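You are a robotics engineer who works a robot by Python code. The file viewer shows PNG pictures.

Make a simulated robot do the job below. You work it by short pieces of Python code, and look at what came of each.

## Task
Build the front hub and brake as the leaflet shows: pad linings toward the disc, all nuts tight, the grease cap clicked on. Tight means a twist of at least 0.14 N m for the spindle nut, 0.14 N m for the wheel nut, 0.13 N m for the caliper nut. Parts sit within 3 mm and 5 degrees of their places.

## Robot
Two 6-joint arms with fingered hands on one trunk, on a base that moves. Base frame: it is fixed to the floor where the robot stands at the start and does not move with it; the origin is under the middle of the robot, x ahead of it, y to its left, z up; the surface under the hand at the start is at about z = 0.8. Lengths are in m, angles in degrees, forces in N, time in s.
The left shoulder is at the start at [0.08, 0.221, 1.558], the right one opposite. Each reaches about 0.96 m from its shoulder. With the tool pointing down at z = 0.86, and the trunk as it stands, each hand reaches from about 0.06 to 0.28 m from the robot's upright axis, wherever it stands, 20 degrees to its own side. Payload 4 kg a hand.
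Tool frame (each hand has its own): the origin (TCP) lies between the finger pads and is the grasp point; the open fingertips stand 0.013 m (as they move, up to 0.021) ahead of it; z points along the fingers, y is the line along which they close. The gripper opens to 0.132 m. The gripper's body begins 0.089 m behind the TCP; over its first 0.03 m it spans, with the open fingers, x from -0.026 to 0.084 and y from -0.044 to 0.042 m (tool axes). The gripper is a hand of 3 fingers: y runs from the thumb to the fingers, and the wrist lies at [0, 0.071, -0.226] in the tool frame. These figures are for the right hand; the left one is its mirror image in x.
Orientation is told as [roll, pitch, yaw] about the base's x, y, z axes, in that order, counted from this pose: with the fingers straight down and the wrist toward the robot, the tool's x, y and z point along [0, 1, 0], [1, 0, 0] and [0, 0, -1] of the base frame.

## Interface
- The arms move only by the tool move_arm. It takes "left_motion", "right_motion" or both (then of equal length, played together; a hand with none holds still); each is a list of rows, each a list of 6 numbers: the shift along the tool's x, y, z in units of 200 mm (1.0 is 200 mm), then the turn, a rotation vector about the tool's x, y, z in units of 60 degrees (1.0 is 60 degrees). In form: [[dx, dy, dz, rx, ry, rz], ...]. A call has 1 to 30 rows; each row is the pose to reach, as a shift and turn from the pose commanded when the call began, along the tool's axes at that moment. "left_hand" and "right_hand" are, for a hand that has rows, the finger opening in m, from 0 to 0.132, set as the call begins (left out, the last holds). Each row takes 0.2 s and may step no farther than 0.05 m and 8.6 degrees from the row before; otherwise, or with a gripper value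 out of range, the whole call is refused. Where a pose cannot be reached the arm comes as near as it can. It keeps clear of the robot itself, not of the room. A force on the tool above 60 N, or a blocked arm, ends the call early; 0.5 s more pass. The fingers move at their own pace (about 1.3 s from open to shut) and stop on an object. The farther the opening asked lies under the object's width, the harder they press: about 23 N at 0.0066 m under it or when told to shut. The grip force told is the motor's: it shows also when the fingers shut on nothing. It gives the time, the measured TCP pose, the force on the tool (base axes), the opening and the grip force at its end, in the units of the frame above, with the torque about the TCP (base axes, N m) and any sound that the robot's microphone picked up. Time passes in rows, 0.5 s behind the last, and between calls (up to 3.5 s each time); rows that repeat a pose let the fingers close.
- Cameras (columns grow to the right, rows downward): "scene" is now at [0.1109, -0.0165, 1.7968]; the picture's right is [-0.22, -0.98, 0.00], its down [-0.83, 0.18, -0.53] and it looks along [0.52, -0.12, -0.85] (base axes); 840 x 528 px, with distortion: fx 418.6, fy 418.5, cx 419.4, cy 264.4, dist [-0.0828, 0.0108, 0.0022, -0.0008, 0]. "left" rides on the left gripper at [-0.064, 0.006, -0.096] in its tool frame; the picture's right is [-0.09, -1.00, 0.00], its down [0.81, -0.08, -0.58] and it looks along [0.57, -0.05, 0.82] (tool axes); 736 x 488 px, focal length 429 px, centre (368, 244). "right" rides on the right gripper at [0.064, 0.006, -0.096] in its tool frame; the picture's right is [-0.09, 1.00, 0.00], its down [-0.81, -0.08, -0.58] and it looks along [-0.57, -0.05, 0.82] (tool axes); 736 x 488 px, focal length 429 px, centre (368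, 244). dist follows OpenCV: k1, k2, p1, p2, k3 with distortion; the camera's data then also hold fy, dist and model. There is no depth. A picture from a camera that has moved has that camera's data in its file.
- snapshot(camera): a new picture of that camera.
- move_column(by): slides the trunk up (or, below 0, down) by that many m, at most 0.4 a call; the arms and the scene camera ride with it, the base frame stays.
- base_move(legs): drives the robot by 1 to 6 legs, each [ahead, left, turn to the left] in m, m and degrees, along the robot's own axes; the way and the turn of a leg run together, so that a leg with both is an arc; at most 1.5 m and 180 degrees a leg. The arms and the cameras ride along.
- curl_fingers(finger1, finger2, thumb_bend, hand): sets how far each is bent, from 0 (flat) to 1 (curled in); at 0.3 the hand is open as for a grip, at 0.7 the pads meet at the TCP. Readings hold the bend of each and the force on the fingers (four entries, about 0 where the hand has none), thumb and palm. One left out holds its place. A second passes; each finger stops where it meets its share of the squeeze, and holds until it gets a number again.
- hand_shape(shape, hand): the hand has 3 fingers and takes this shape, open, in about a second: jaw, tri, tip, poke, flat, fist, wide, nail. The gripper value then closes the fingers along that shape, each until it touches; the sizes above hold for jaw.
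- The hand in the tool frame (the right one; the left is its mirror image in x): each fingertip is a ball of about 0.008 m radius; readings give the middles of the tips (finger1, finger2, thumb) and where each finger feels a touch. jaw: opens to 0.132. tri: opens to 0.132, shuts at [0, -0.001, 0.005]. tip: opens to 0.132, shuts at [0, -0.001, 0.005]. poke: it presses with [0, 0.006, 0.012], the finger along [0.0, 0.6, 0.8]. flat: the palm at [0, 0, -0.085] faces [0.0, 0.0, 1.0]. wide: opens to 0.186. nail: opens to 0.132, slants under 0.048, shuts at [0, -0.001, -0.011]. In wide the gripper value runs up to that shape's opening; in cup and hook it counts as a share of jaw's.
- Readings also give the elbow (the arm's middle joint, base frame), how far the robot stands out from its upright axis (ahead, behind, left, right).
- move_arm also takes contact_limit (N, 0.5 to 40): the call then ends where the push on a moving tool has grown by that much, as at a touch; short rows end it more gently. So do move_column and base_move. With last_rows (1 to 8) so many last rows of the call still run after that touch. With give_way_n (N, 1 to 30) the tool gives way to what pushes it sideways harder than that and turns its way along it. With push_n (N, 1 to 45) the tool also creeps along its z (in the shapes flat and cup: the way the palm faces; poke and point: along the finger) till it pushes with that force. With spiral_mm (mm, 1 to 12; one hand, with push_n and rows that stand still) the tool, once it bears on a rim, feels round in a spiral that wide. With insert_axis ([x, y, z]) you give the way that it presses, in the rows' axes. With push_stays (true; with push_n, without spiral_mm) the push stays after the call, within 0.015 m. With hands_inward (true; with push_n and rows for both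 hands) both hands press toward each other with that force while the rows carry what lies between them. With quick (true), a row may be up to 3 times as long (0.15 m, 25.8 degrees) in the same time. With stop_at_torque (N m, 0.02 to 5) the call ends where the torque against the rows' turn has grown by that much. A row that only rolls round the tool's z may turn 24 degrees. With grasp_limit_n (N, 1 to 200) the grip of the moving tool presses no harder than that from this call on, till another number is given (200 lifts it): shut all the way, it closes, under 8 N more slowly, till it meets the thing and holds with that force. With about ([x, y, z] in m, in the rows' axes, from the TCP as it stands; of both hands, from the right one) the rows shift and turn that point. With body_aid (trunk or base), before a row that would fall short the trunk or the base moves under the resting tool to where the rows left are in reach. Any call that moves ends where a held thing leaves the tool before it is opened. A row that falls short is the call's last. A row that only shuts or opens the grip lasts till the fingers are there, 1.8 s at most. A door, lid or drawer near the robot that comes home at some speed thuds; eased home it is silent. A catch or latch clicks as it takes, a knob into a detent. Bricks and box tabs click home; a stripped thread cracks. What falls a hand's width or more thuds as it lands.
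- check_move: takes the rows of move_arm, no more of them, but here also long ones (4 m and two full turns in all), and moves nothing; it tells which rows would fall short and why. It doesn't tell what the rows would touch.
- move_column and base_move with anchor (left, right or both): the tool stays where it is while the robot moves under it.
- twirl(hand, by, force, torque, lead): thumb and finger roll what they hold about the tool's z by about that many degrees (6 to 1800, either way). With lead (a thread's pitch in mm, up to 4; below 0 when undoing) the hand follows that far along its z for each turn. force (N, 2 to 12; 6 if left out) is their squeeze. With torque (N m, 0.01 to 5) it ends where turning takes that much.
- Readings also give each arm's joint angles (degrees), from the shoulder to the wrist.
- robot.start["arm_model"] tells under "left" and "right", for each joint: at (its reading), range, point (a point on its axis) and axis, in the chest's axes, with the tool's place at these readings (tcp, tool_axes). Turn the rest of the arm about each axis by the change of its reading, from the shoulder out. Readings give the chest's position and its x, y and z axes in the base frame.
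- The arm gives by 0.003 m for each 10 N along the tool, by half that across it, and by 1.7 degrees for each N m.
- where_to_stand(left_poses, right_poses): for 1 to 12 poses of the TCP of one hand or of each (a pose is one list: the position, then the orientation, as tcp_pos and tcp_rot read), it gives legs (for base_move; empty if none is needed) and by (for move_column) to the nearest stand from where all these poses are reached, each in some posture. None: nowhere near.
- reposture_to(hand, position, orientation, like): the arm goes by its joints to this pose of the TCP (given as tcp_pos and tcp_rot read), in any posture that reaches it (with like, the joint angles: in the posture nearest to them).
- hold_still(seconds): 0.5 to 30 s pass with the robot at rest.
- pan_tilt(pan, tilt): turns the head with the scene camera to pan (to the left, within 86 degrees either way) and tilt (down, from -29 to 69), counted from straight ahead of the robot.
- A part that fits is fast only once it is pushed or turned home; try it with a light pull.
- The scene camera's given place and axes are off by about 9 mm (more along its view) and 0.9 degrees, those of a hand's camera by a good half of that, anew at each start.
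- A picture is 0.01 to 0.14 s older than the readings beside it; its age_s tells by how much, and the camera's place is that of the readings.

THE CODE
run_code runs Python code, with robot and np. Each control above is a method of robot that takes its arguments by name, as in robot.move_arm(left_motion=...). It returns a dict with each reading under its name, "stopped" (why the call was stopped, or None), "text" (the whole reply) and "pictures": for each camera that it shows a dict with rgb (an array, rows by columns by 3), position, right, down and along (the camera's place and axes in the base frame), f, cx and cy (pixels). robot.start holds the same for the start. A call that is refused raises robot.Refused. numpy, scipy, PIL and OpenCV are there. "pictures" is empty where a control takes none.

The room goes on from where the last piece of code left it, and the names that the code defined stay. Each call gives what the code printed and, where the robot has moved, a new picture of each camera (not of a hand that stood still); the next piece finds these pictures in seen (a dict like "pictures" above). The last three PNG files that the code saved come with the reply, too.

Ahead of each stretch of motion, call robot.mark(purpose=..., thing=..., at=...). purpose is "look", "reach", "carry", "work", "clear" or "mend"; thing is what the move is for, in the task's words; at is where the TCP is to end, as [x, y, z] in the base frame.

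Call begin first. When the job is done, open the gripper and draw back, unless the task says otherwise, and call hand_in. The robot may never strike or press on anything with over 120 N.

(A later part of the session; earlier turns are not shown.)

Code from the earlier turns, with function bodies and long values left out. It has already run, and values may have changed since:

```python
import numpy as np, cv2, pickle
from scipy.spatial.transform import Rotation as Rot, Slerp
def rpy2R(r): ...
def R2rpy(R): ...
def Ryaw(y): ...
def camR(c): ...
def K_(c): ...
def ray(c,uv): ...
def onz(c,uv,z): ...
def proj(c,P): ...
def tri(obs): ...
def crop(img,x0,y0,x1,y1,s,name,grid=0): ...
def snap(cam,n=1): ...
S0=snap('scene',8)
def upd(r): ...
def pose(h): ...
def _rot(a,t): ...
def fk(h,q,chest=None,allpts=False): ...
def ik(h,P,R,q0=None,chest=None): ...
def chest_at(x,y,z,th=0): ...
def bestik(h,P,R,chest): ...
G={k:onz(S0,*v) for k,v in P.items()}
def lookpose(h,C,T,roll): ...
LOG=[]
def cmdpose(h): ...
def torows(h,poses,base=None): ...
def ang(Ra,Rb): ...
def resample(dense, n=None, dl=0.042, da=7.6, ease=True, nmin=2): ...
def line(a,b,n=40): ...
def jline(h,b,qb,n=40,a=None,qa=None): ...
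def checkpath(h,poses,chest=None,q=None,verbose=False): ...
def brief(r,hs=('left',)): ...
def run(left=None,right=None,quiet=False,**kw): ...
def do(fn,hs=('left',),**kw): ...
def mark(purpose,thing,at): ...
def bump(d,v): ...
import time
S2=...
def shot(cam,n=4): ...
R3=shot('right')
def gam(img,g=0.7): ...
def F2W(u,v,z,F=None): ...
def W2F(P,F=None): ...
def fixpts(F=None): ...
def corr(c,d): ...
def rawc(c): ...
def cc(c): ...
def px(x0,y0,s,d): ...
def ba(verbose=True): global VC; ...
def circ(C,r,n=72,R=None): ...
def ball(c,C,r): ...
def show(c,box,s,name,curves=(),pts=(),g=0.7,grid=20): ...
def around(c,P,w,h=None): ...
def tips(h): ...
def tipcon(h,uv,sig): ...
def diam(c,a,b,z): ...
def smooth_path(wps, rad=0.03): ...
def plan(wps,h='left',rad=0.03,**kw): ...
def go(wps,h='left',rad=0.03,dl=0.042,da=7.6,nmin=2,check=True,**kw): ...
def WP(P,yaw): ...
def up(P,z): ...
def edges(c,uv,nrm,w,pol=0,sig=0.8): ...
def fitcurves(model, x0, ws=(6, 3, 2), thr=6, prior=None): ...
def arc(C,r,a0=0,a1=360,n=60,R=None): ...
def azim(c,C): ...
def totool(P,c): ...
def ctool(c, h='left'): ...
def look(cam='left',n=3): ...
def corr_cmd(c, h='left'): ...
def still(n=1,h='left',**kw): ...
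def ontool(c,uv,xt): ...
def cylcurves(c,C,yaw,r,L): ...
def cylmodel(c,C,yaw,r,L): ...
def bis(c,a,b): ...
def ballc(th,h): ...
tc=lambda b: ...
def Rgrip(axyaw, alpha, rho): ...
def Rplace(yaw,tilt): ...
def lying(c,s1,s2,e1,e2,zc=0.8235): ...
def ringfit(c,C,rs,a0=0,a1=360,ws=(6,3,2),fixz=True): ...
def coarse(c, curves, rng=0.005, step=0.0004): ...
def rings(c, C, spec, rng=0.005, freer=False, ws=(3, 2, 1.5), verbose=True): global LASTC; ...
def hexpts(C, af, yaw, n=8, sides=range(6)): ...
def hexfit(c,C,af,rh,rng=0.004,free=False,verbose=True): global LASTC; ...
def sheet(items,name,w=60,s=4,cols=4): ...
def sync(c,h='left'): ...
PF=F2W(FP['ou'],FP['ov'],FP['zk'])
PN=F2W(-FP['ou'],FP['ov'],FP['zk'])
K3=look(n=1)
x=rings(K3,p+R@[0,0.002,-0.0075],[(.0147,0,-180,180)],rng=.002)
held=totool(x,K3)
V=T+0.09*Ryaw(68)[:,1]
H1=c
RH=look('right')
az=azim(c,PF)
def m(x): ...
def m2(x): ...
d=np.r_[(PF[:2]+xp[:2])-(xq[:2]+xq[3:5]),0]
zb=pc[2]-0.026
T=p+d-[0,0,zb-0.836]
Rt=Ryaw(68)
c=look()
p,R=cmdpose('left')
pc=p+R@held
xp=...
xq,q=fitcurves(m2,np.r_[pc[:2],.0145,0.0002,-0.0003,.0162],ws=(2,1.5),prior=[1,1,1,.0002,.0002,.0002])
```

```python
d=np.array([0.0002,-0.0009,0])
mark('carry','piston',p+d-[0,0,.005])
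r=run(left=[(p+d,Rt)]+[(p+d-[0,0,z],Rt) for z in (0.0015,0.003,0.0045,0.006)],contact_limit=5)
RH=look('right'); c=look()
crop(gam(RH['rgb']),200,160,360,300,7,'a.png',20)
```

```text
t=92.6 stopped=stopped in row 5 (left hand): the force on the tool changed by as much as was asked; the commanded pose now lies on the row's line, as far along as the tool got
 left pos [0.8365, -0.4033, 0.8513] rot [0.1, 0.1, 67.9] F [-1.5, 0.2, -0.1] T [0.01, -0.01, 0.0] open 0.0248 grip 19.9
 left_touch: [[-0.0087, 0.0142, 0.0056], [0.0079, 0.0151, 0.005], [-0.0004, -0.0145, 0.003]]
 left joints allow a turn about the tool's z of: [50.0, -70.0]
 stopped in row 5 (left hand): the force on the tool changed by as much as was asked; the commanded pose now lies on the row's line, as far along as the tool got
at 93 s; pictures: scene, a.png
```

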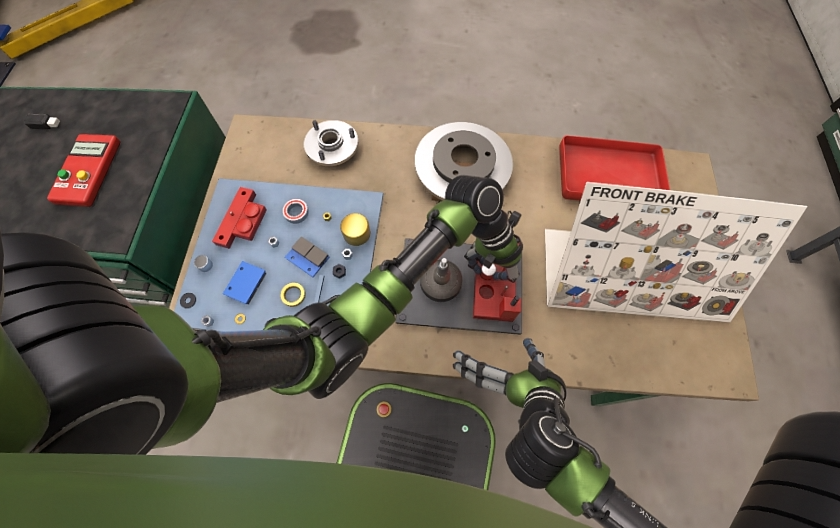

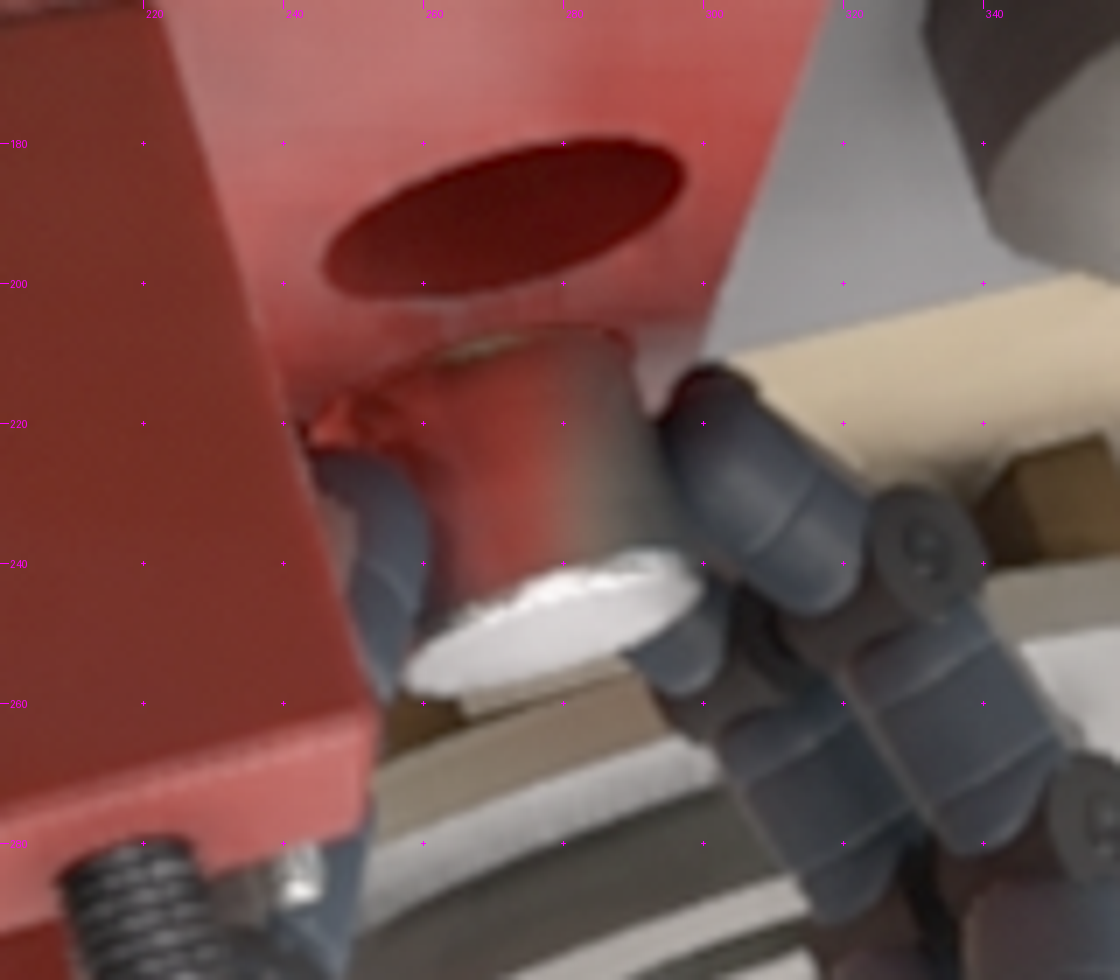

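```python
p,R=cmdpose('left')
mark('work','piston',p-[0.0006,0,.004])
r=run(left=[(p+[-0.0006,0,0],R)]*4,push_n=6)
```

```text
t=93.7 stopped=None
 left pos [0.8377, -0.4017, 0.8483] rot [0.0, 0.0, 68.0] F [-0.7, 1.6, 4.7] T [0.06, -0.07, -0.02] open 0.0248 grip 19.7
 left_mean force: [-1.55, -0.83, 1.14]
 left_touch: [[-0.0107, 0.0148, 0.0071], [0.008, 0.015, 0.0054], [0.0003, -0.015, 0.0036]]
 right_mean force: [0.02, 0.37, 0.29]
 left joints allow a turn about the tool's z of: [50.0, -70.0]
at 94 s; pictures: scene, left
```

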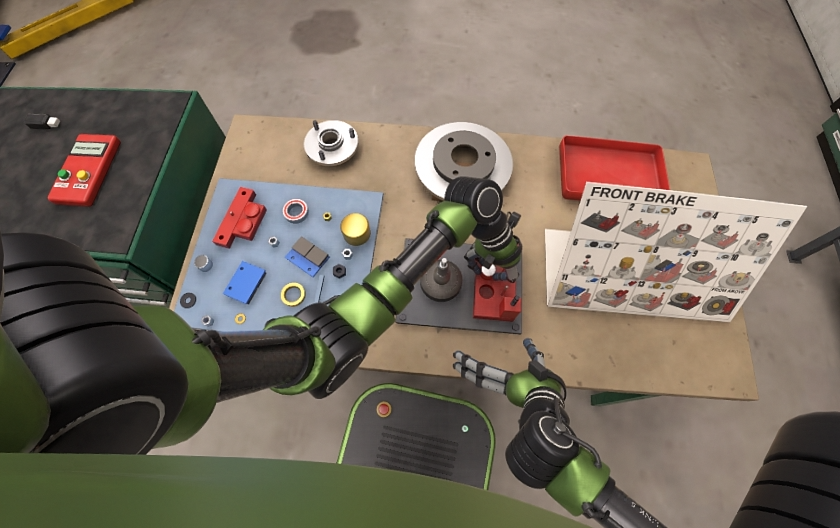

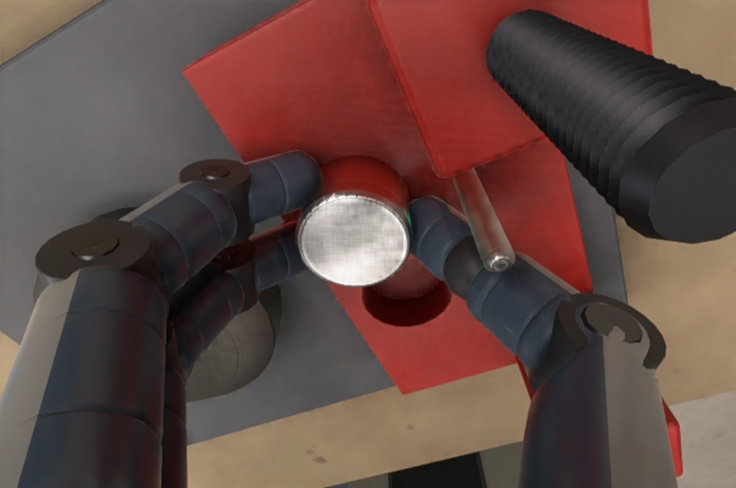

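```python
p,R=cmdpose('left')
mark('clear','piston',p+[0,0,.03])
run(left=[(p+[0,0,.001],R),(p+[0,0,.002],R),(p+[0,0,.002],R),(p+[0,0,.012],R),(p+[0,0,.025],R),(p+[0,0,.03],R)],left_hand=0.044)
RH=look('right'); c=look()
show(RH,(200,160,360,300),7,'a.png',[circ(up(PF,0.8456),.0147)])
```

```text
!! off from commanded left [-0.0006  0.0006 -0.0035] 0.3162277298936184
t=96.2 stopped=None
 left pos [0.8371, -0.4011, 0.8748] rot [0.0, 0.1, 68.3] F [-0.3, 0.5, -0.1] T [0.0, 0.01, -0.02] open 0.0464 grip 0.1
 left joints allow a turn about the tool's z of: [40.0, -60.0]
at 96 s; pictures: scene, left, a.png
```

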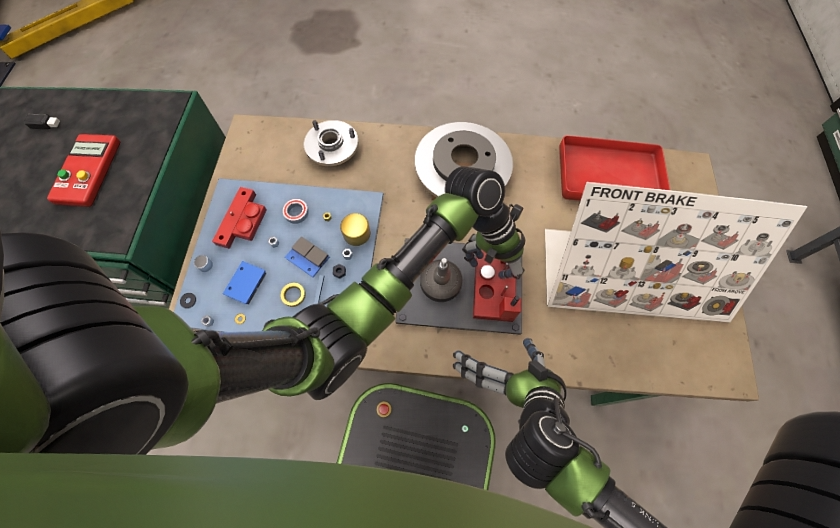

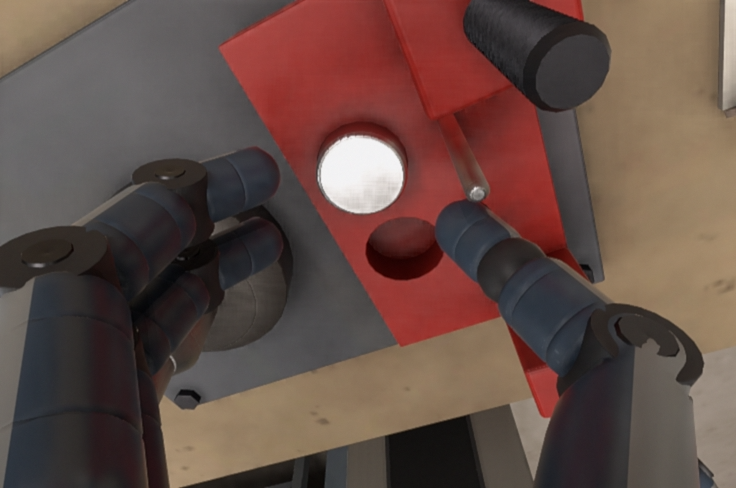

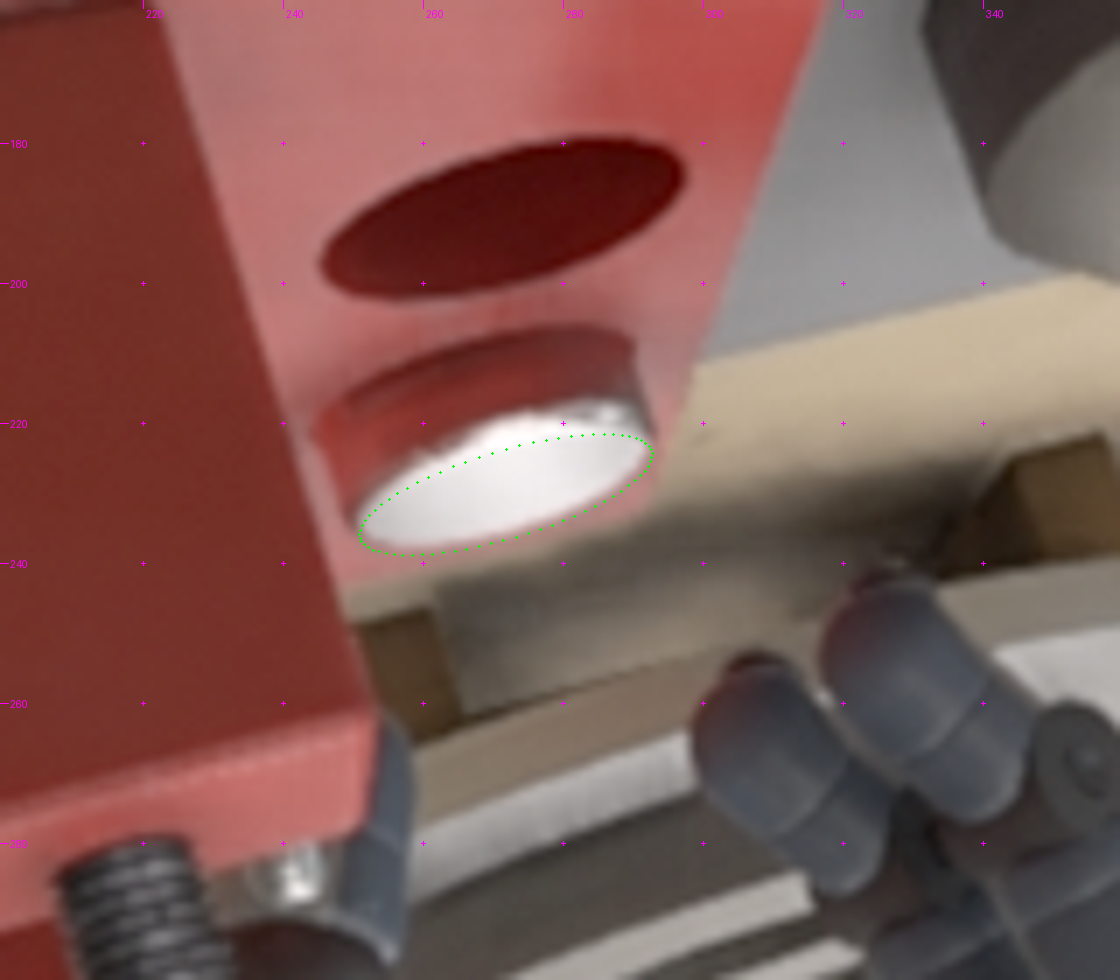

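```python
print('cabinet corner',tri([(cc(S0),(215.5,170.5)),(VC['S3'],(195.5,89.5))]), tri([(cc(S2),(66,301)),(VC['S3'],(195.5,89.5))]))
def settle(cam='left',n=3):
    # picture once the arm has come to rest
    last=None
    for i in range(12):
        c=robot.snapshot(camera=cam)['pictures'][cam]
        if last is not None and np.array_equal(c['position'],last): break
        last=c['position']; time.sleep(0.3)
    return i
sync(c)
p,R=cmdpose('left'); T=up(G['pistA'],0.865)
mark('reach','second piston',up(T,0.826))
go([WP(up(p,0.955),72),WP([0.80,-0.25,0.975],105),WP(up(T,0.93)+[0.01,-0.05,0],158),WP(T,162)],rad=0.06)
a=look(n=1); print(settle()); b=look(n=1); print(a['position'],b['position'],np.abs(a['rgb'].astype(int)-b['rgb']).mean())
```

```text
cabinet corner (array([1.1191, 0.384 , 0.9142]), [array([-0.8, -1.2]), array([0.7, 1.7])]) (array([1.1009, 0.3689, 0.9412]), [array([ 2.4, -0.7]), array([-2.3, -0.2])])
t=101.4 stopped=None
 left pos [0.7204, 0.2225, 0.8649] rot [-0.1, 0.1, 161.8] F [-0.3, 0.8, 0.3] T [-0.01, -0.01, -0.03] open 0.0463 grip 0.0
 left joints allow a turn about the tool's z of: [40.0, -60.0]
1
[0.7387 0.2874 0.9682] [0.7387 0.2874 0.9682] 12.769268605963411
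at 101 s; pictures: scene, left
```

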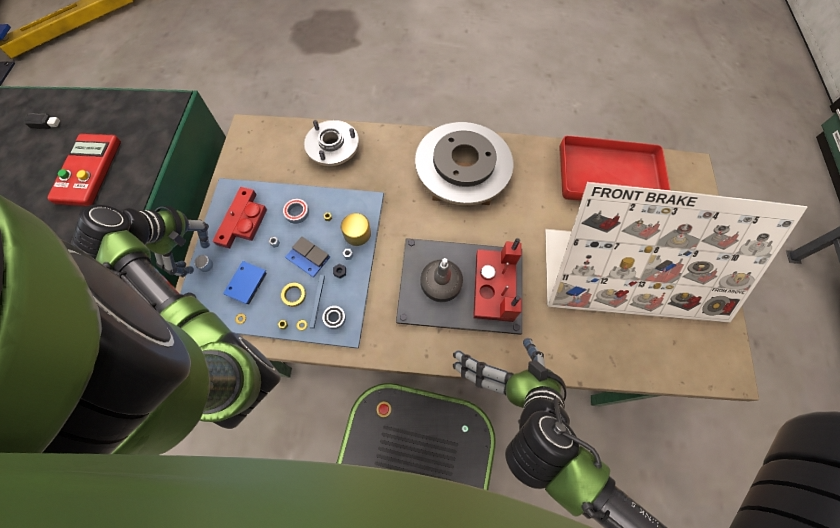

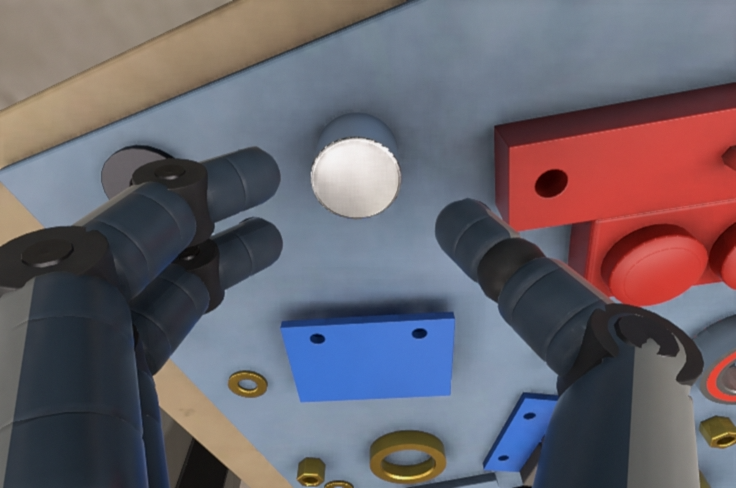

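```python
c=look(); sync(c); HA=c
x=rings(c,G['pistA']*[1,1,0]+[0,0,.833],[(.0145,0,60,300),(.016,-.0248,-50,50)],rng=.004)
Rt=Ryaw(162); T=up(x-Rt@np.array([0,0.002,0]),0.8258)
mark('reach','second piston',T)
go([(up(T,0.848),Rt),(T,Rt)],rad=0.01,dl=0.02,nmin=4)
r=still(2,left_hand=0.0,grasp_limit_n=20); print(r['left_fingertips'],r['left_finger forces'])
c=look(); sync(c); p,R=cmdpose('left')
x=rings(c,up(x,.833),[(.0144,0,60,300)],rng=.002); held=totool(x,c); print(held)
assert abs(held[0])<.002 and min(r['left_finger forces'][:2])>5
T=up(PN-Ryaw(128)@held,0.834+0.008+0.026+held[2])
V=T+0.075*Ryaw(128)[:,1]
print(T,V,W2F(V))
wp=[WP(up(p,0.865),162),WP([0.70,0.12,0.885],155),WP([0.70,-0.20,0.885],134),WP(up(V,0.875)+[-0.012,0,0],128),WP(up(T,0.868),128),WP(T,128)]
ps,cp=plan(wp,dl=0.022,da=5); print(len(ps),cp)
def clear_of(ps,pts,C,r):
    return min(np.linalg.norm((p+R@np.array(q))[:2]-C[:2])-r for p,R in ps for q in pts)
FING=[[s*.012,y,0] for s in(1,-1) for y in(.02,.046)]+[[0,-.02,0],[0,-.047,0]]
print('spindle',clear_of(ps,FING,F2W(0,0,0),.012+.016),'right fingers',[round(clear_of(ps,FING,t,.02),3) for t in tips('right')],tips('right'))
```

```text
rings [0.7196 0.2215 0.833 ] [] inl 71/120 med 0.38
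t=102.5 stopped=None
 left pos [0.7222, 0.2207, 0.8276] rot [-0.1, -0.1, 162.3] F [0.5, -1.4, 0.1] T [-0.01, 0.0, 0.0] open 0.0463 grip 0.1
 left joints allow a turn about the tool's z of: [50.0, -60.0]
t=104.3 stopped=None
 left pos [0.7224, 0.2212, 0.8272] rot [-0.1, -0.1, 162.3] F [-0.3, -0.2, 0.4] T [0.02, 0.0, -0.02] open 0.0263 grip 19.9
 left_mean force: [-0.23, -0.24, 0.22]
 left_touch: [[-0.0091, 0.0167, 0.0039], [0.0084, 0.0132, 0.004], [0.0, -0.014, 0.0024]]
 right_mean force: [-0.11, -0.1, 0.07]
 left joints allow a turn about the tool's z of: [50.0, -60.0]
[[-0.0125, 0.0209, 0.005], [0.0118, 0.0175, 0.0045], [-0.0004, -0.0207, 0.0026]] [10.0, 8.8, 0.0, 0.0, 17.9, 0.0]
rings [0.7209 0.2211 0.833 ] [] inl 46/60 med 0.36
[-0.      0.0015 -0.0061]
[ 0.7967 -0.4089  0.8619] [ 0.7505 -0.3498  0.8619] [-0.0582 -0.0347  0.8619]
33 {'err': np.float64(0.0), 'margin': np.float64(7.6), 'jump': np.float64(6.2), 'elbow': 88, 'q': array([-39.,  -1.,   0.,  98.,  10., -58., 164.])}
spindle 0.024731924532892132 right fingers [np.float64(0.087), np.float64(0.07), np.float64(0.107)] [array([ 0.6122, -0.3729,  0.9245]), array([ 0.6286, -0.3679,  0.94  ]), array([ 0.6904, -0.4955,  0.8926])]
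at 104 s; pictures: scene, left
```

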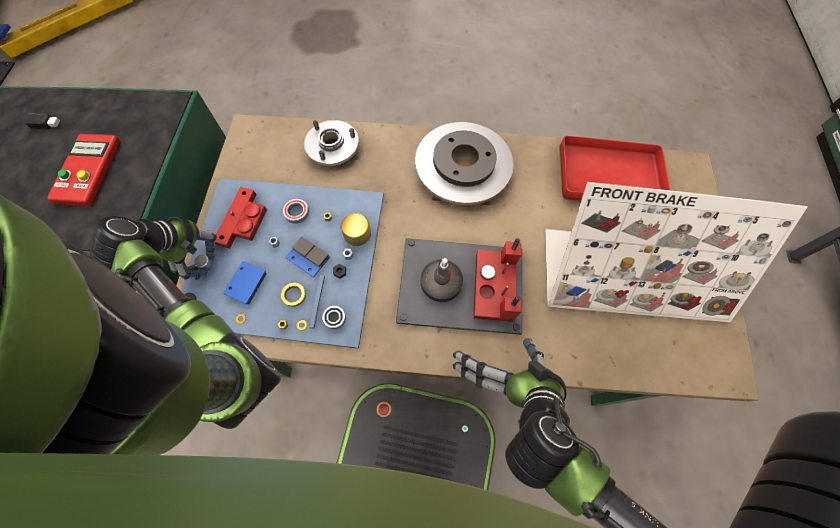

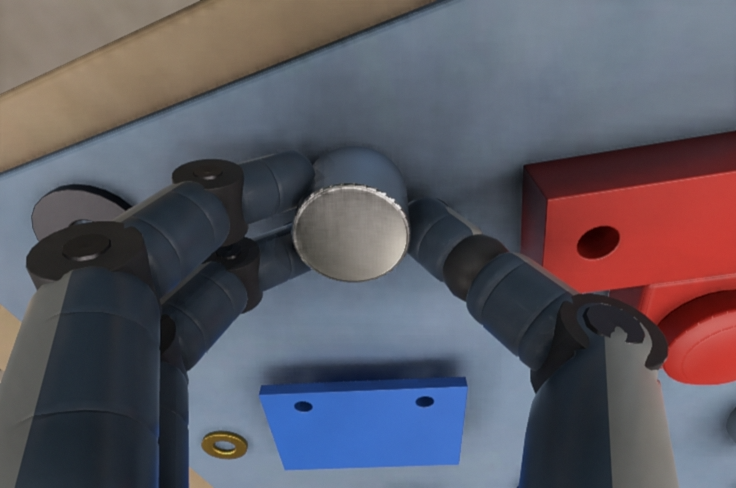

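```python
mark('carry','second piston',up(T,0.85))
ps,cp=plan(wp,dl=0.0255,da=5); p,R=cmdpose('left'); ps=[(p+[0,0,.005],R)]+ps; print(len(ps))
assert robot.check_move(left_motion=torows('left',ps))['text'].startswith('every')
r=run(left=ps); print(r['left_fingertips'])
```

```text
30
Traceback (most recent call last):
  File "code61", line 4, in <module>
    assert robot.check_move(left_motion=torows('left',ps))['text'].startswith('every')
           ~~~~~~~~~~~~~~~~~~~~~~~~~~~~~~~~~~~~~~~~~~~~~~~~~~~~~~~~~~~~~~~~~~^^^^^^^^^
AssertionError
at 104 s; pictures: scene
```

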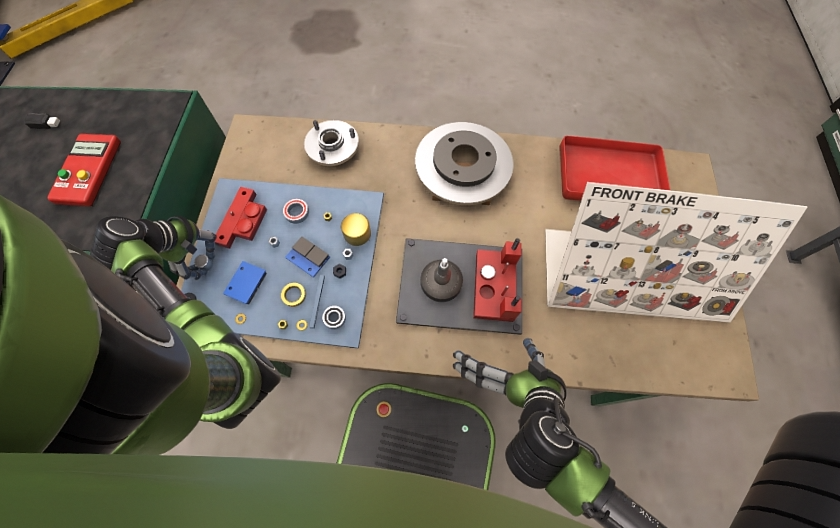

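```python
print(robot.check_move(left_motion=torows('left',ps))['text']); checkpath('left',ps,verbose=True)
```

```text
left hand would fall short: row 13, 14, 15, 16, 17, 18, 19, 20, 21, 22, 23, 24, 25, 26, 27, 28, 29, 30 (row 13: the arm would meet the robot's body; short by 0.017 m and 1.0 degrees; another posture of the arm reaches the last pose; with body_aid the robot looks for a place from which the rows are in reach)
left fingertips at the last pose, as now bent (base frame): [[0.79, -0.385, 0.858], [0.773, -0.402, 0.858], [0.806, -0.425, 0.86]]
[0.7223 0.2206 0.8319] [ -0.  -0. 162.] [ 61.   4.   0.  87.  39. -84.  99.] 0.0
[0.7223 0.2206 0.8407] [ -0.  -0. 162.] [ 61.   4.   0.  88.  39. -85. 100.] 0.0
[0.7204 0.2119 0.8628] [  0.   0. 161.] [ 61.   3.   0.  93.  39. -89. 102.] 0.0
[0.7153 0.1891 0.8713] [  0.   0. 160.] [ 60.   0.   0.  98.  39. -90. 103.] 0.0
[0.71   0.1651 0.876 ] [  0.   0. 158.] [ 59.  -3.   0. 103.  39. -92. 103.] 0.0
[0.7048 0.141  0.8807] [  0.   0. 156.] [ 58.  -6.   0. 107.  39. -92. 103.] 0.0
[0.7013 0.1164 0.8839] [  0.   0. 155.] [ 56.  -9.   0. 110.  39. -93. 103.] 0.0
[0.7    0.0914 0.885 ] [  0.   0. 153.] [ 53. -12.   0. 113.  39. -92. 104.] 0.0
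[0.7    0.0663 0.885 ] [  0.   0. 151.] [ 51. -15.   0. 115.  39. -91. 105.] 0.0
[0.7    0.0412 0.885 ] [  0.   0. 150.] [ 47. -18.   0. 117.  39. -90. 106.] 0.0
[0.7    0.0161 0.885 ] [  0.   0. 148.] [ 43. -20.   0. 119.  38. -88. 107.] 0.0
[ 0.7   -0.009  0.885] [  0.   0. 147.] [ 39. -23.   0. 121.  38. -86. 109.] 0.0
[ 0.7   -0.034  0.885] [  0.   0. 145.] [ 34. -25.   0. 122.  37. -83. 111.] 0.0
[ 0.7    -0.0591  0.885 ] [  0.   0. 143.] [ 29. -27.   0. 123.  36. -80. 113.] 0.0
[ 0.7    -0.0842  0.885 ] [  0.   0. 142.] [ 23. -28.   0. 124.  35. -77. 117.] 0.0
[ 0.7    -0.1093  0.885 ] [  0.   0. 140.] [ 16. -29.   0. 125.  34. -74. 120.] 0.0
[ 0.7    -0.1344  0.885 ] [  0.   0. 138.] [  9. -30.   0. 125.  32. -71. 125.] 0.0
[ 0.7    -0.1595  0.885 ] [  0.   0. 137.] [  2. -30.   0. 125.  30. -68. 130.] 0.0
[ 0.7005 -0.1845  0.8849] [  0.   0. 135.] [ -5. -30.   0. 125.  27. -66. 135.] 0.0
[ 0.7033 -0.2094  0.8841] [  0.   0. 134.] [-12. -28.   0. 124.  24. -64. 141.] 0.0
[ 0.7087 -0.2339  0.8827] [  0.   0. 133.] [-18. -26.   0. 123.  21. -62. 146.] 0.0
[ 0.7149 -0.2581  0.8811] [  0.   0. 132.] [-23. -24.   0. 121.  19. -62. 151.] 0.0
[ 0.7212 -0.2823  0.8795] [  0.   0. 131.] [-27. -21.   0. 119.  16. -61. 155.] 0.0
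[ 0.7274 -0.3066  0.8779] [  0.   0. 130.] [-31. -19.   0. 117.  14. -61. 158.] 0.0
[ 0.7341 -0.3307  0.8762] [  0.   0. 129.] [-35. -16.   0. 114.  13. -61. 161.] 0.0
[ 0.7451 -0.3531  0.8744] [  0.   0. 128.] [-37. -12.   0. 111.  12. -60. 162.] 0.0
[ 0.7608 -0.3725  0.8723] [  0.   0. 128.] [-38.  -9.   0. 107.  11. -60. 163.] 0.0
[ 0.7784 -0.3903  0.8702] [  0.   0. 128.] [-38.  -5.   0. 103.  10. -60. 164.] 0.0
[ 0.7923 -0.4044  0.8676] [  0.   0. 128.] [-39.  -2.   0. 100.  10. -59. 164.] 0.0
[ 0.7967 -0.4089  0.8619] [  0.   0. 128.] [-39.  -1.   0.  98.  10. -58. 164.] 0.0
at 104 s; pictures: scene
```

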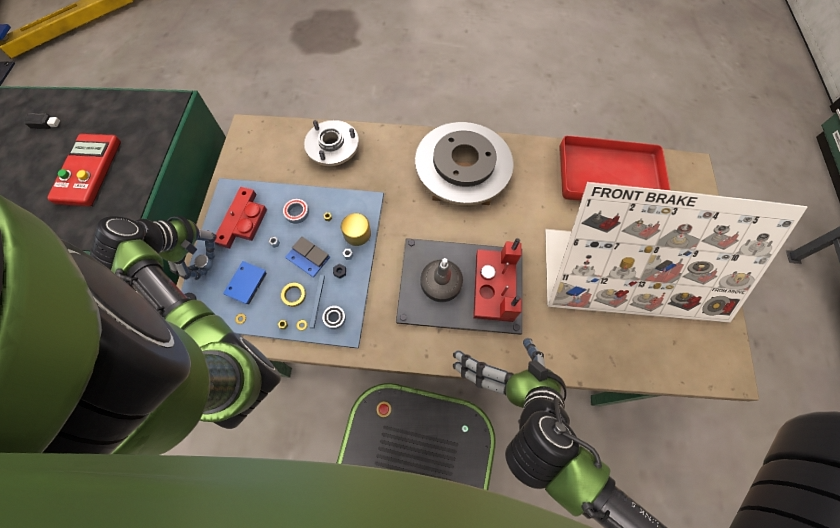

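```python
wp=[WP(up(p,0.865),162),WP([0.755,0.10,0.885],150),WP([0.755,-0.12,0.885],128),WP([0.725,-0.26,0.88],126),WP(up(V,0.875)+[-0.012,0,0],128),WP(up(T,0.868),128),WP(T,128)]
ps,cp=plan(wp,dl=0.026,da=5,rad=0.05); ps=[(p+[0,0,.005],R)]+ps; print(len(ps),cp,clear_of(ps,FING,F2W(0,0,0),.028))
t=robot.check_move(left_motion=torows('left',ps))['text']; print(t); assert t.startswith('every')
r=run(left=ps); print(r['left_fingertips'])
```

```text
29 {'err': np.float64(0.0), 'margin': np.float64(7.6), 'jump': np.float64(6.2), 'elbow': 88, 'q': array([-39.,  -1.,   0.,  98.,  10., -58., 164.])} 0.0186192331457035
every row is in reach
left fingertips at the last pose, as now bent (base frame): [[0.79, -0.385, 0.858], [0.773, -0.402, 0.858], [0.806, -0.425, 0.86]]
t=111.1 stopped=None
 left pos [0.7938, -0.4088, 0.8616] rot [-0.1, 0.0, 127.7] F [-0.2, -0.4, -1.7] T [0.02, 0.03, -0.02] open 0.0260 grip 20.1
 left_touch: [[-0.0087, 0.0147, 0.0027], [0.0084, 0.0131, 0.0052], [0.0001, -0.0143, 0.0028]]
 left joints allow a turn about the tool's z of: [100.0, 0.0]
[[-0.0123, 0.0196, 0.0035], [0.012, 0.0173, 0.0047], [-0.0004, -0.0207, 0.0026]]
at 111 s; pictures: scene, left
```

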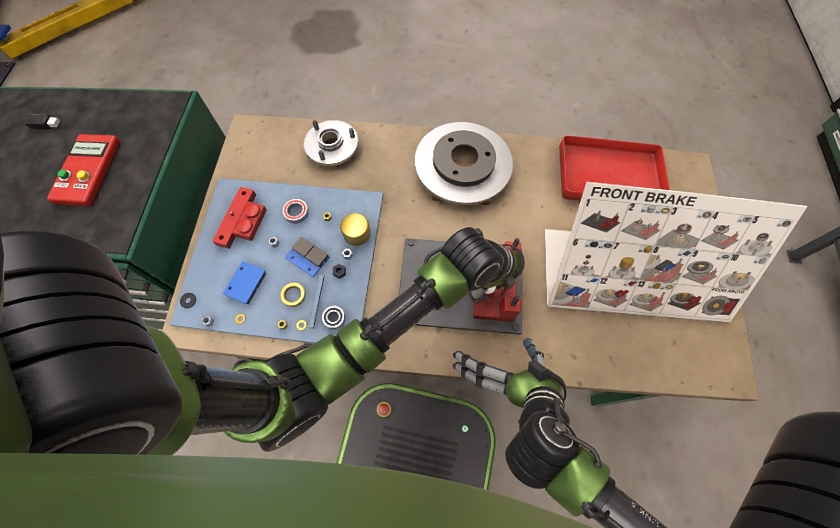

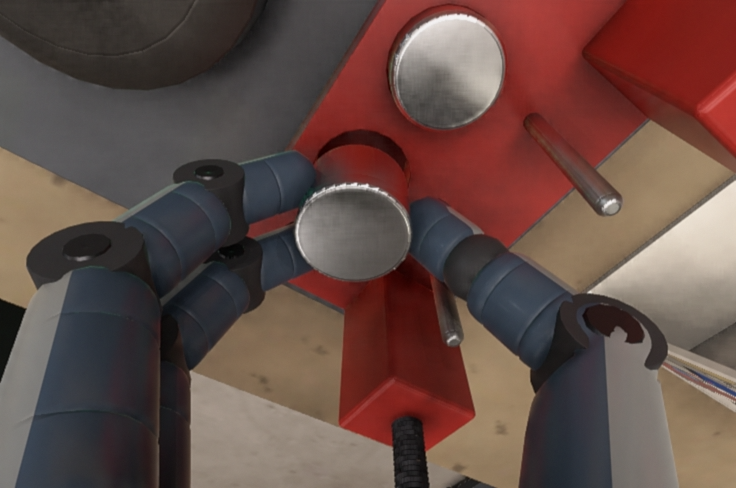

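```python
def fresh(cam='left',n=3):
    # new picture; TCP reading is mixed in only if the camera has not moved since that reading
    c=snap(cam,n); c['cam']=cam
    lp=[r for r in LOG if cam in r['pictures']]
    if cam!='scene' and lp and lp[-1] is LOG[-1] and np.array_equal(lp[-1]['pictures'][cam]['position'],c['position']): c['tcp']=pose(cam)
    o=cc(c); o['raw']=c; return o
c=fresh(); print('tcp' in c['raw'],ctool(c)[0]); sync(c); p,R=cmdpose('left'); pc=p+R@held; az=azim(c,PN)
RH=look('right',4); RH.update({k:VC['R3'][k] for k in('position','right','down','along')})
def m(x):
    d=np.r_[x[:2],0]; return [(c,arc(PN+d,.0163,az-50,az+55),0),(c,arc(up(PF+d,x[2]),.0145,az+60,az+300),0)]
x0=coarse(c,[k[1] for k in m([0,0,.8445])],.004)
xp,q=fitcurves(m,[x0[0],x0[1],.8445],ws=(3,2,1.5));print(xp,q)
def m2(x):
    C=np.r_[x[:2],x[2]]; n=np.array([-x[3],-x[4],.0248]); n/=np.linalg.norm(n); Rr=Rot.align_vectors([n],[[0,0,1]])[0].as_matrix()
    return [(c,arc(C,.0145,az+60,az+300,R=Rr),0),(c,arc(C-n*.0248,.0161,az-35,az+65,R=Rr),0)]
xq,q=fitcurves(m2,np.r_[pc,0,0],ws=(4,3,1.5),prior=[1,1,.001,.002,.002]);print(xq,q)
print('offset pocket - piston bottom',(PN[:2]+xp[:2])-(xq[:2]+xq[3:5]))
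show(c,(270,0,520,300),4.5,'a.png',[k[1] for k in m(xp)+m2(xq)])
show(RH,(220,150,360,290),8,'b.png',[circ(xq[:3],.0145),circ(xq[:3]+[xq[3],xq[4],-.0248],.016),circ(PN,.0163)])
```

```text
False [ 0.7942 -0.4095  0.8624]
[-0.     -0.0003  0.8445] inl 67/120 med 0.65
[ 0.7962 -0.4051  0.8735 -0.     -0.0015] inl 98/120 med 0.17
offset pocket - piston bottom [-0.0004 -0.0013]
at 111 s; pictures: a.png, b.png
```

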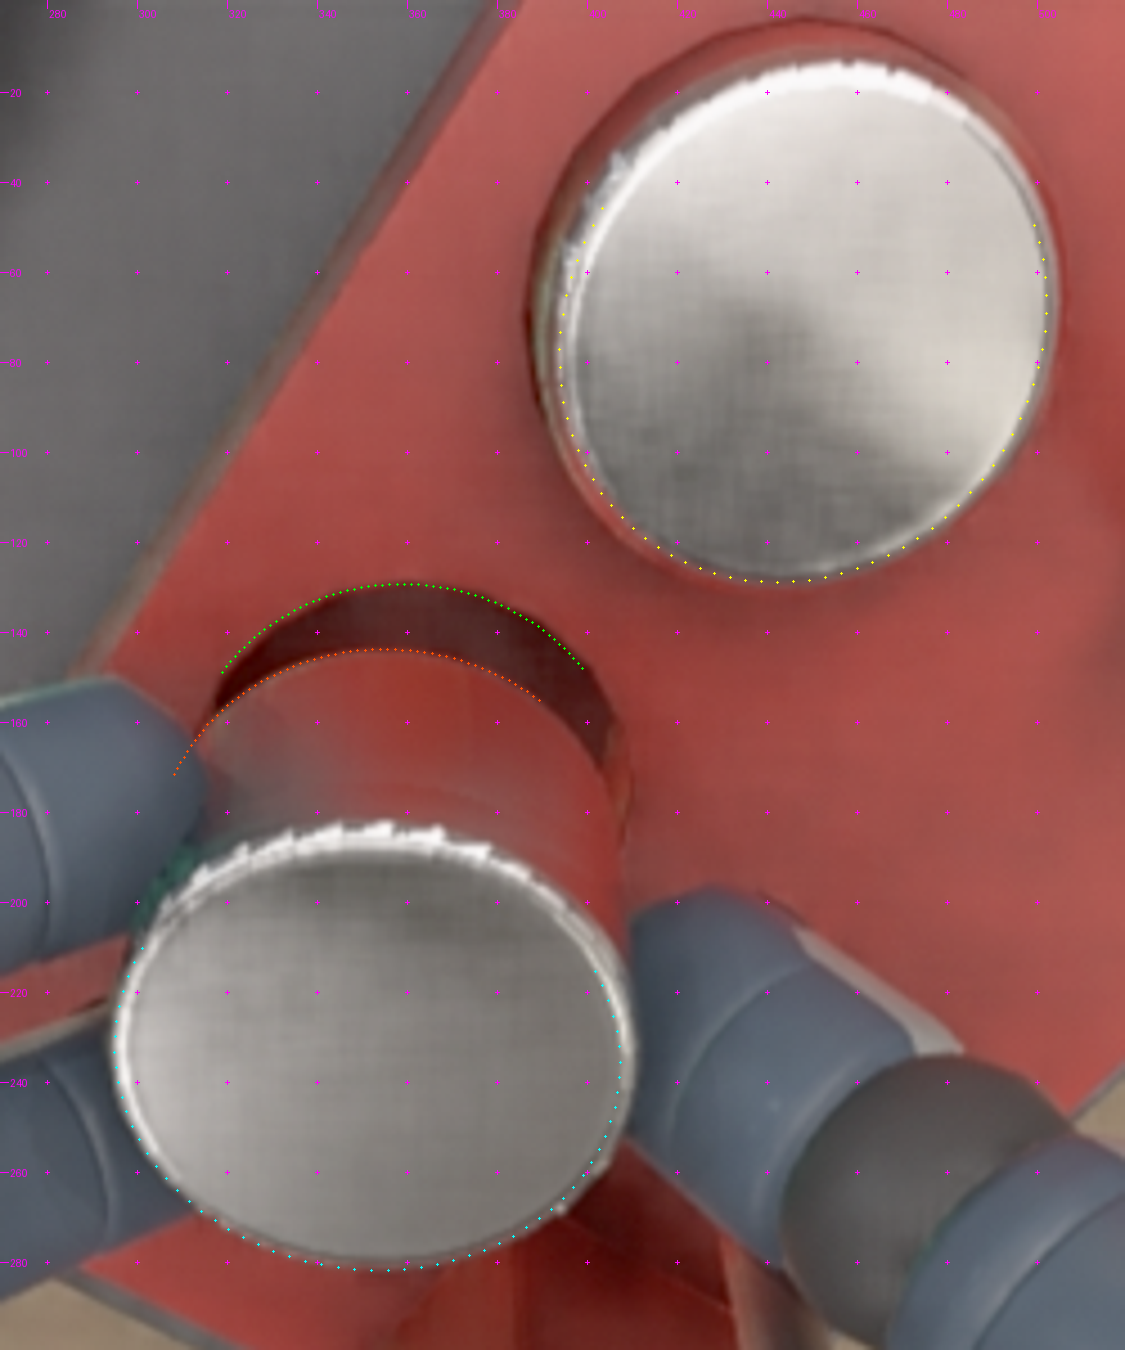

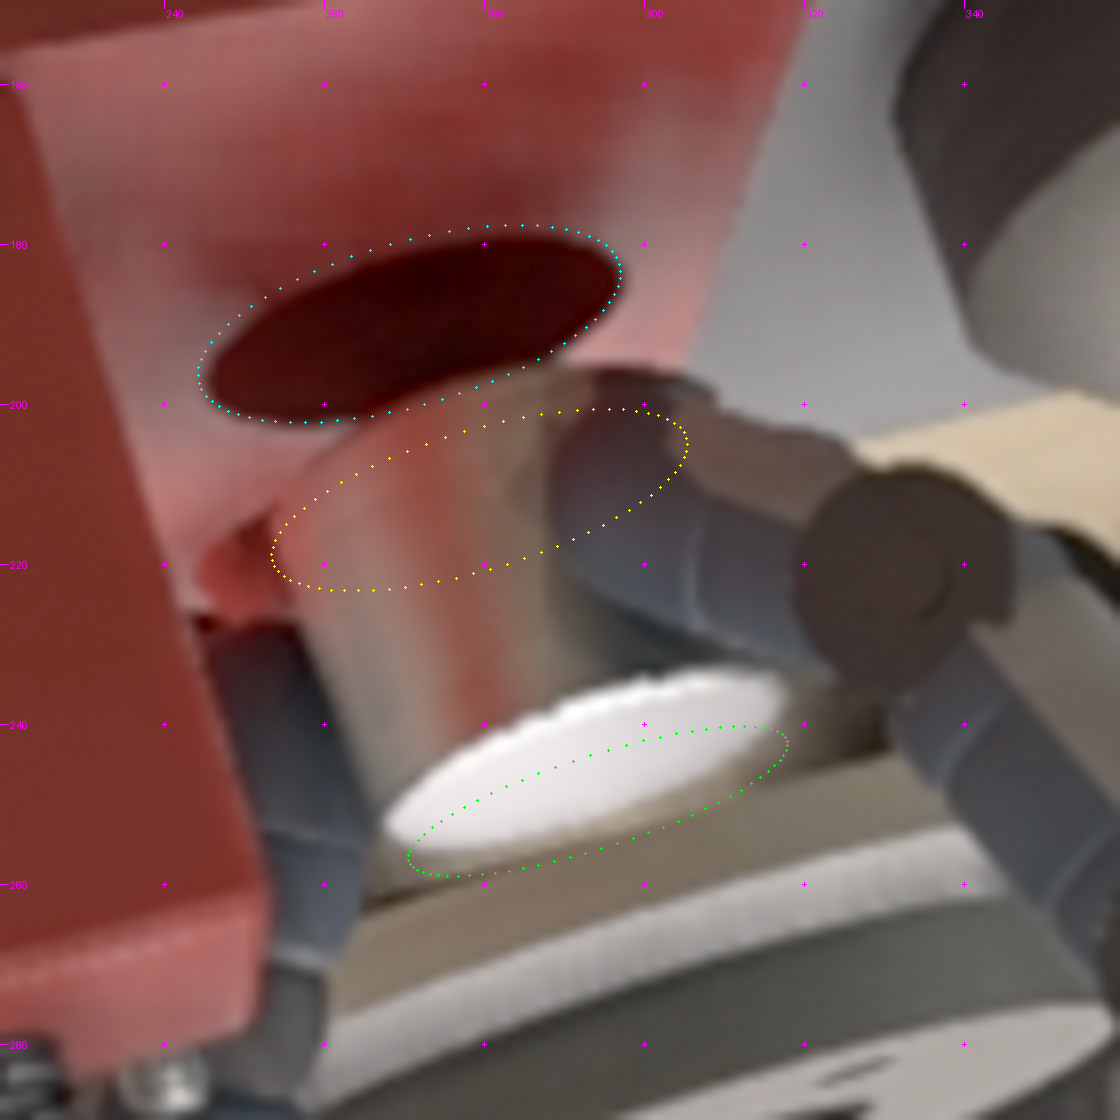

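```python
def _g(im): 
    g=cv2.GaussianBlur(cv2.cvtColor(im,cv2.COLOR_RGB2GRAY).astype(np.float32),(0,0),1.0); g=np.log(g+8)
    return np.hypot(cv2.Sobel(g,cv2.CV_32F,1,0),cv2.Sobel(g,cv2.CV_32F,0,1))
SIDE=dict(ref=R3['rgb'].copy(),cam=dict(VC['R3']))
_m=np.zeros((488,736),np.uint8); _m[15:135,50:590]=1; _m[135:290,120:215]=1
def side(n=3):
    c=snap('right',n); W=np.eye(2,3,dtype=np.float32)
    cc_,W=cv2.findTransformECC(_g(SIDE['ref']),_g(c['rgb']),W,cv2.MOTION_EUCLIDEAN,(3,60,1e-5),_m,1)
    o={k:v for k,v in SIDE['cam'].items() if not k.startswith('_')}; o['rgb']=cv2.warpAffine(c['rgb'],W,(736,488),flags=cv2.INTER_CUBIC|cv2.WARP_INVERSE_MAP,borderMode=cv2.BORDER_REPLICATE)
    print('side reg %.2f'%cc_,np.round(W@[368,200,1]-[368,200],1)); return o
RH=side(); azr=azim(RH,PN)
def m3(x):
    C=x[:3]; n=np.array([-x[3],-x[4],.0248]); n/=np.linalg.norm(n); Rr=Rot.align_vectors([n],[[0,0,1]])[0].as_matrix()
    return [(c,arc(C,x[5],az+70,az+290,R=Rr),0),(c,arc(C-n*.0248,.0161,az-35,az+65,R=Rr),0),(RH,arc(C,x[5],azr+95,azr+265,R=Rr),0),(RH,arc(C-n*.0248,.0161,azr-10,azr+60,R=Rr),0)]
x0,e=tri([(c,proj(c,xq[:3])),(RH,(292.8,245))]);print(x0,e)
xq,q=fitcurves(m3,np.r_[x0,0,-.001,.015],ws=(4,3,1.5),prior=[1,1,1,.002,.002,.001]);print(xq,q,totool(xq[:3],c))
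xp,q=fitcurves(lambda x:[(c,arc(PN+np.r_[x,0],.0163,az-50,az+55),0)],[0,0],ws=(2,1.5));print(xp,q)
print('offset pocket - piston bottom',(PN[:2]+xp[:2])-(xq[:2]+xq[3:5]))
show(c,(270,100,450,300),5,'a.png',[k[1] for k in m3(xq)[:2]])
show(RH,(220,150,360,290),8,'b.png',[k[1] for k in m3(xq)[2:]]+[circ(PN,.0163)])
```

```text
side reg 0.98 [0.2 0.4]
[ 0.7947 -0.406   0.8708] [array([-0.9, -0.4]), array([-0.4,  0.2])]
[ 0.7946 -0.407   0.8706  0.0008 -0.      0.0154] inl 196/240 med 0.27 [-0.0019  0.0017 -0.0082]
[ 0.0003 -0.0006] inl 58/60 med 0.17
offset pocket - piston bottom [ 0.0007 -0.0013]
at 111 s; pictures: a.png, b.png
```

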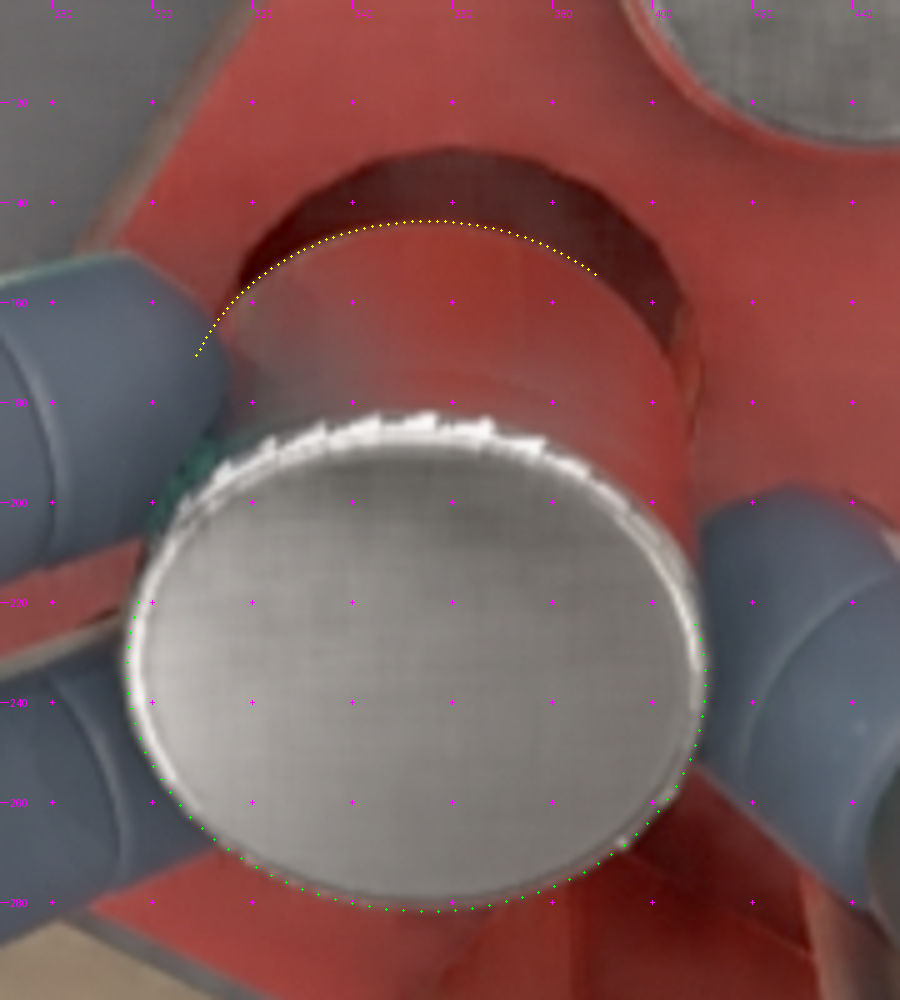

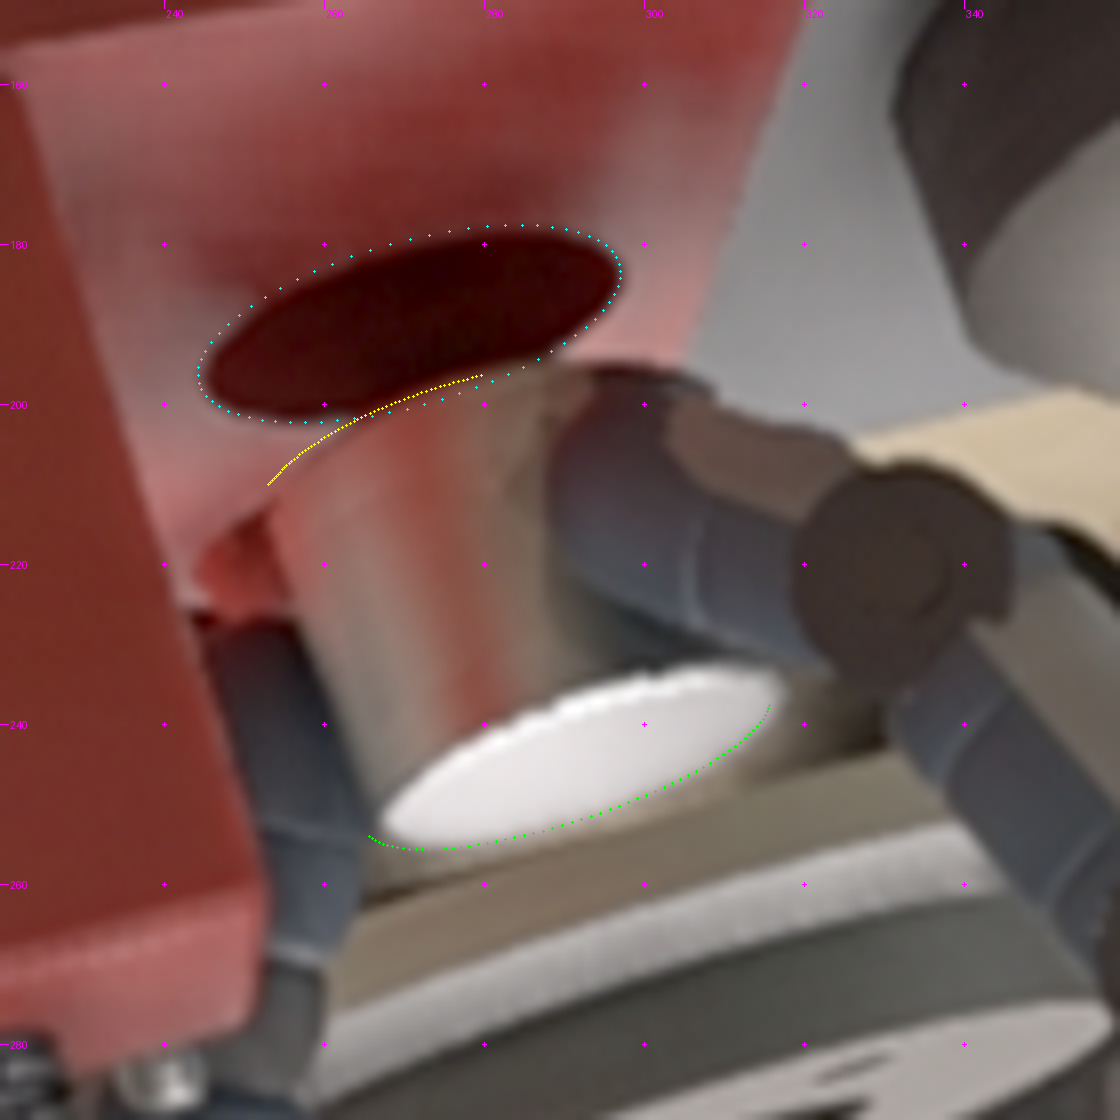

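```python
d=np.array([0.0007,-0.0013,0]); p,R=cmdpose('left')
mark('carry','second piston',p+d-[0,0,.014])
run(left=[(p+d*.8-[0,0,.004],R),(p+d-[0,0,.008],R),(p+d-[0,0,.0095],R)],quiet=True)
r=run(left=[cmdpose('left')]*6,push_n=6)
RH=side(); show(RH,(220,150,360,290),7,'b.png',[circ(PN,.0163)])
```

```text
t=113.3 stopped=None
 left pos [0.7955, -0.4099, 0.8483] rot [-0.1, 0.0, 127.7] F [-0.3, 1.8, 5.4] T [0.02, 0.13, -0.01] open 0.0263 grip 20.4
 left_mean force: [0.17, 0.55, 1.78]
 left_touch: [[-0.0094, 0.0152, 0.0048], [0.0085, 0.0147, 0.0078], [0.0004, -0.0157, 0.0027]]
 right_mean force: [-0.21, -0.12, -0.19]
 left joints allow a turn about the tool's z of: [110.0, 0.0]
side reg 0.98 [-0.5  0.8]
at 113 s; pictures: scene, left, b.png
```

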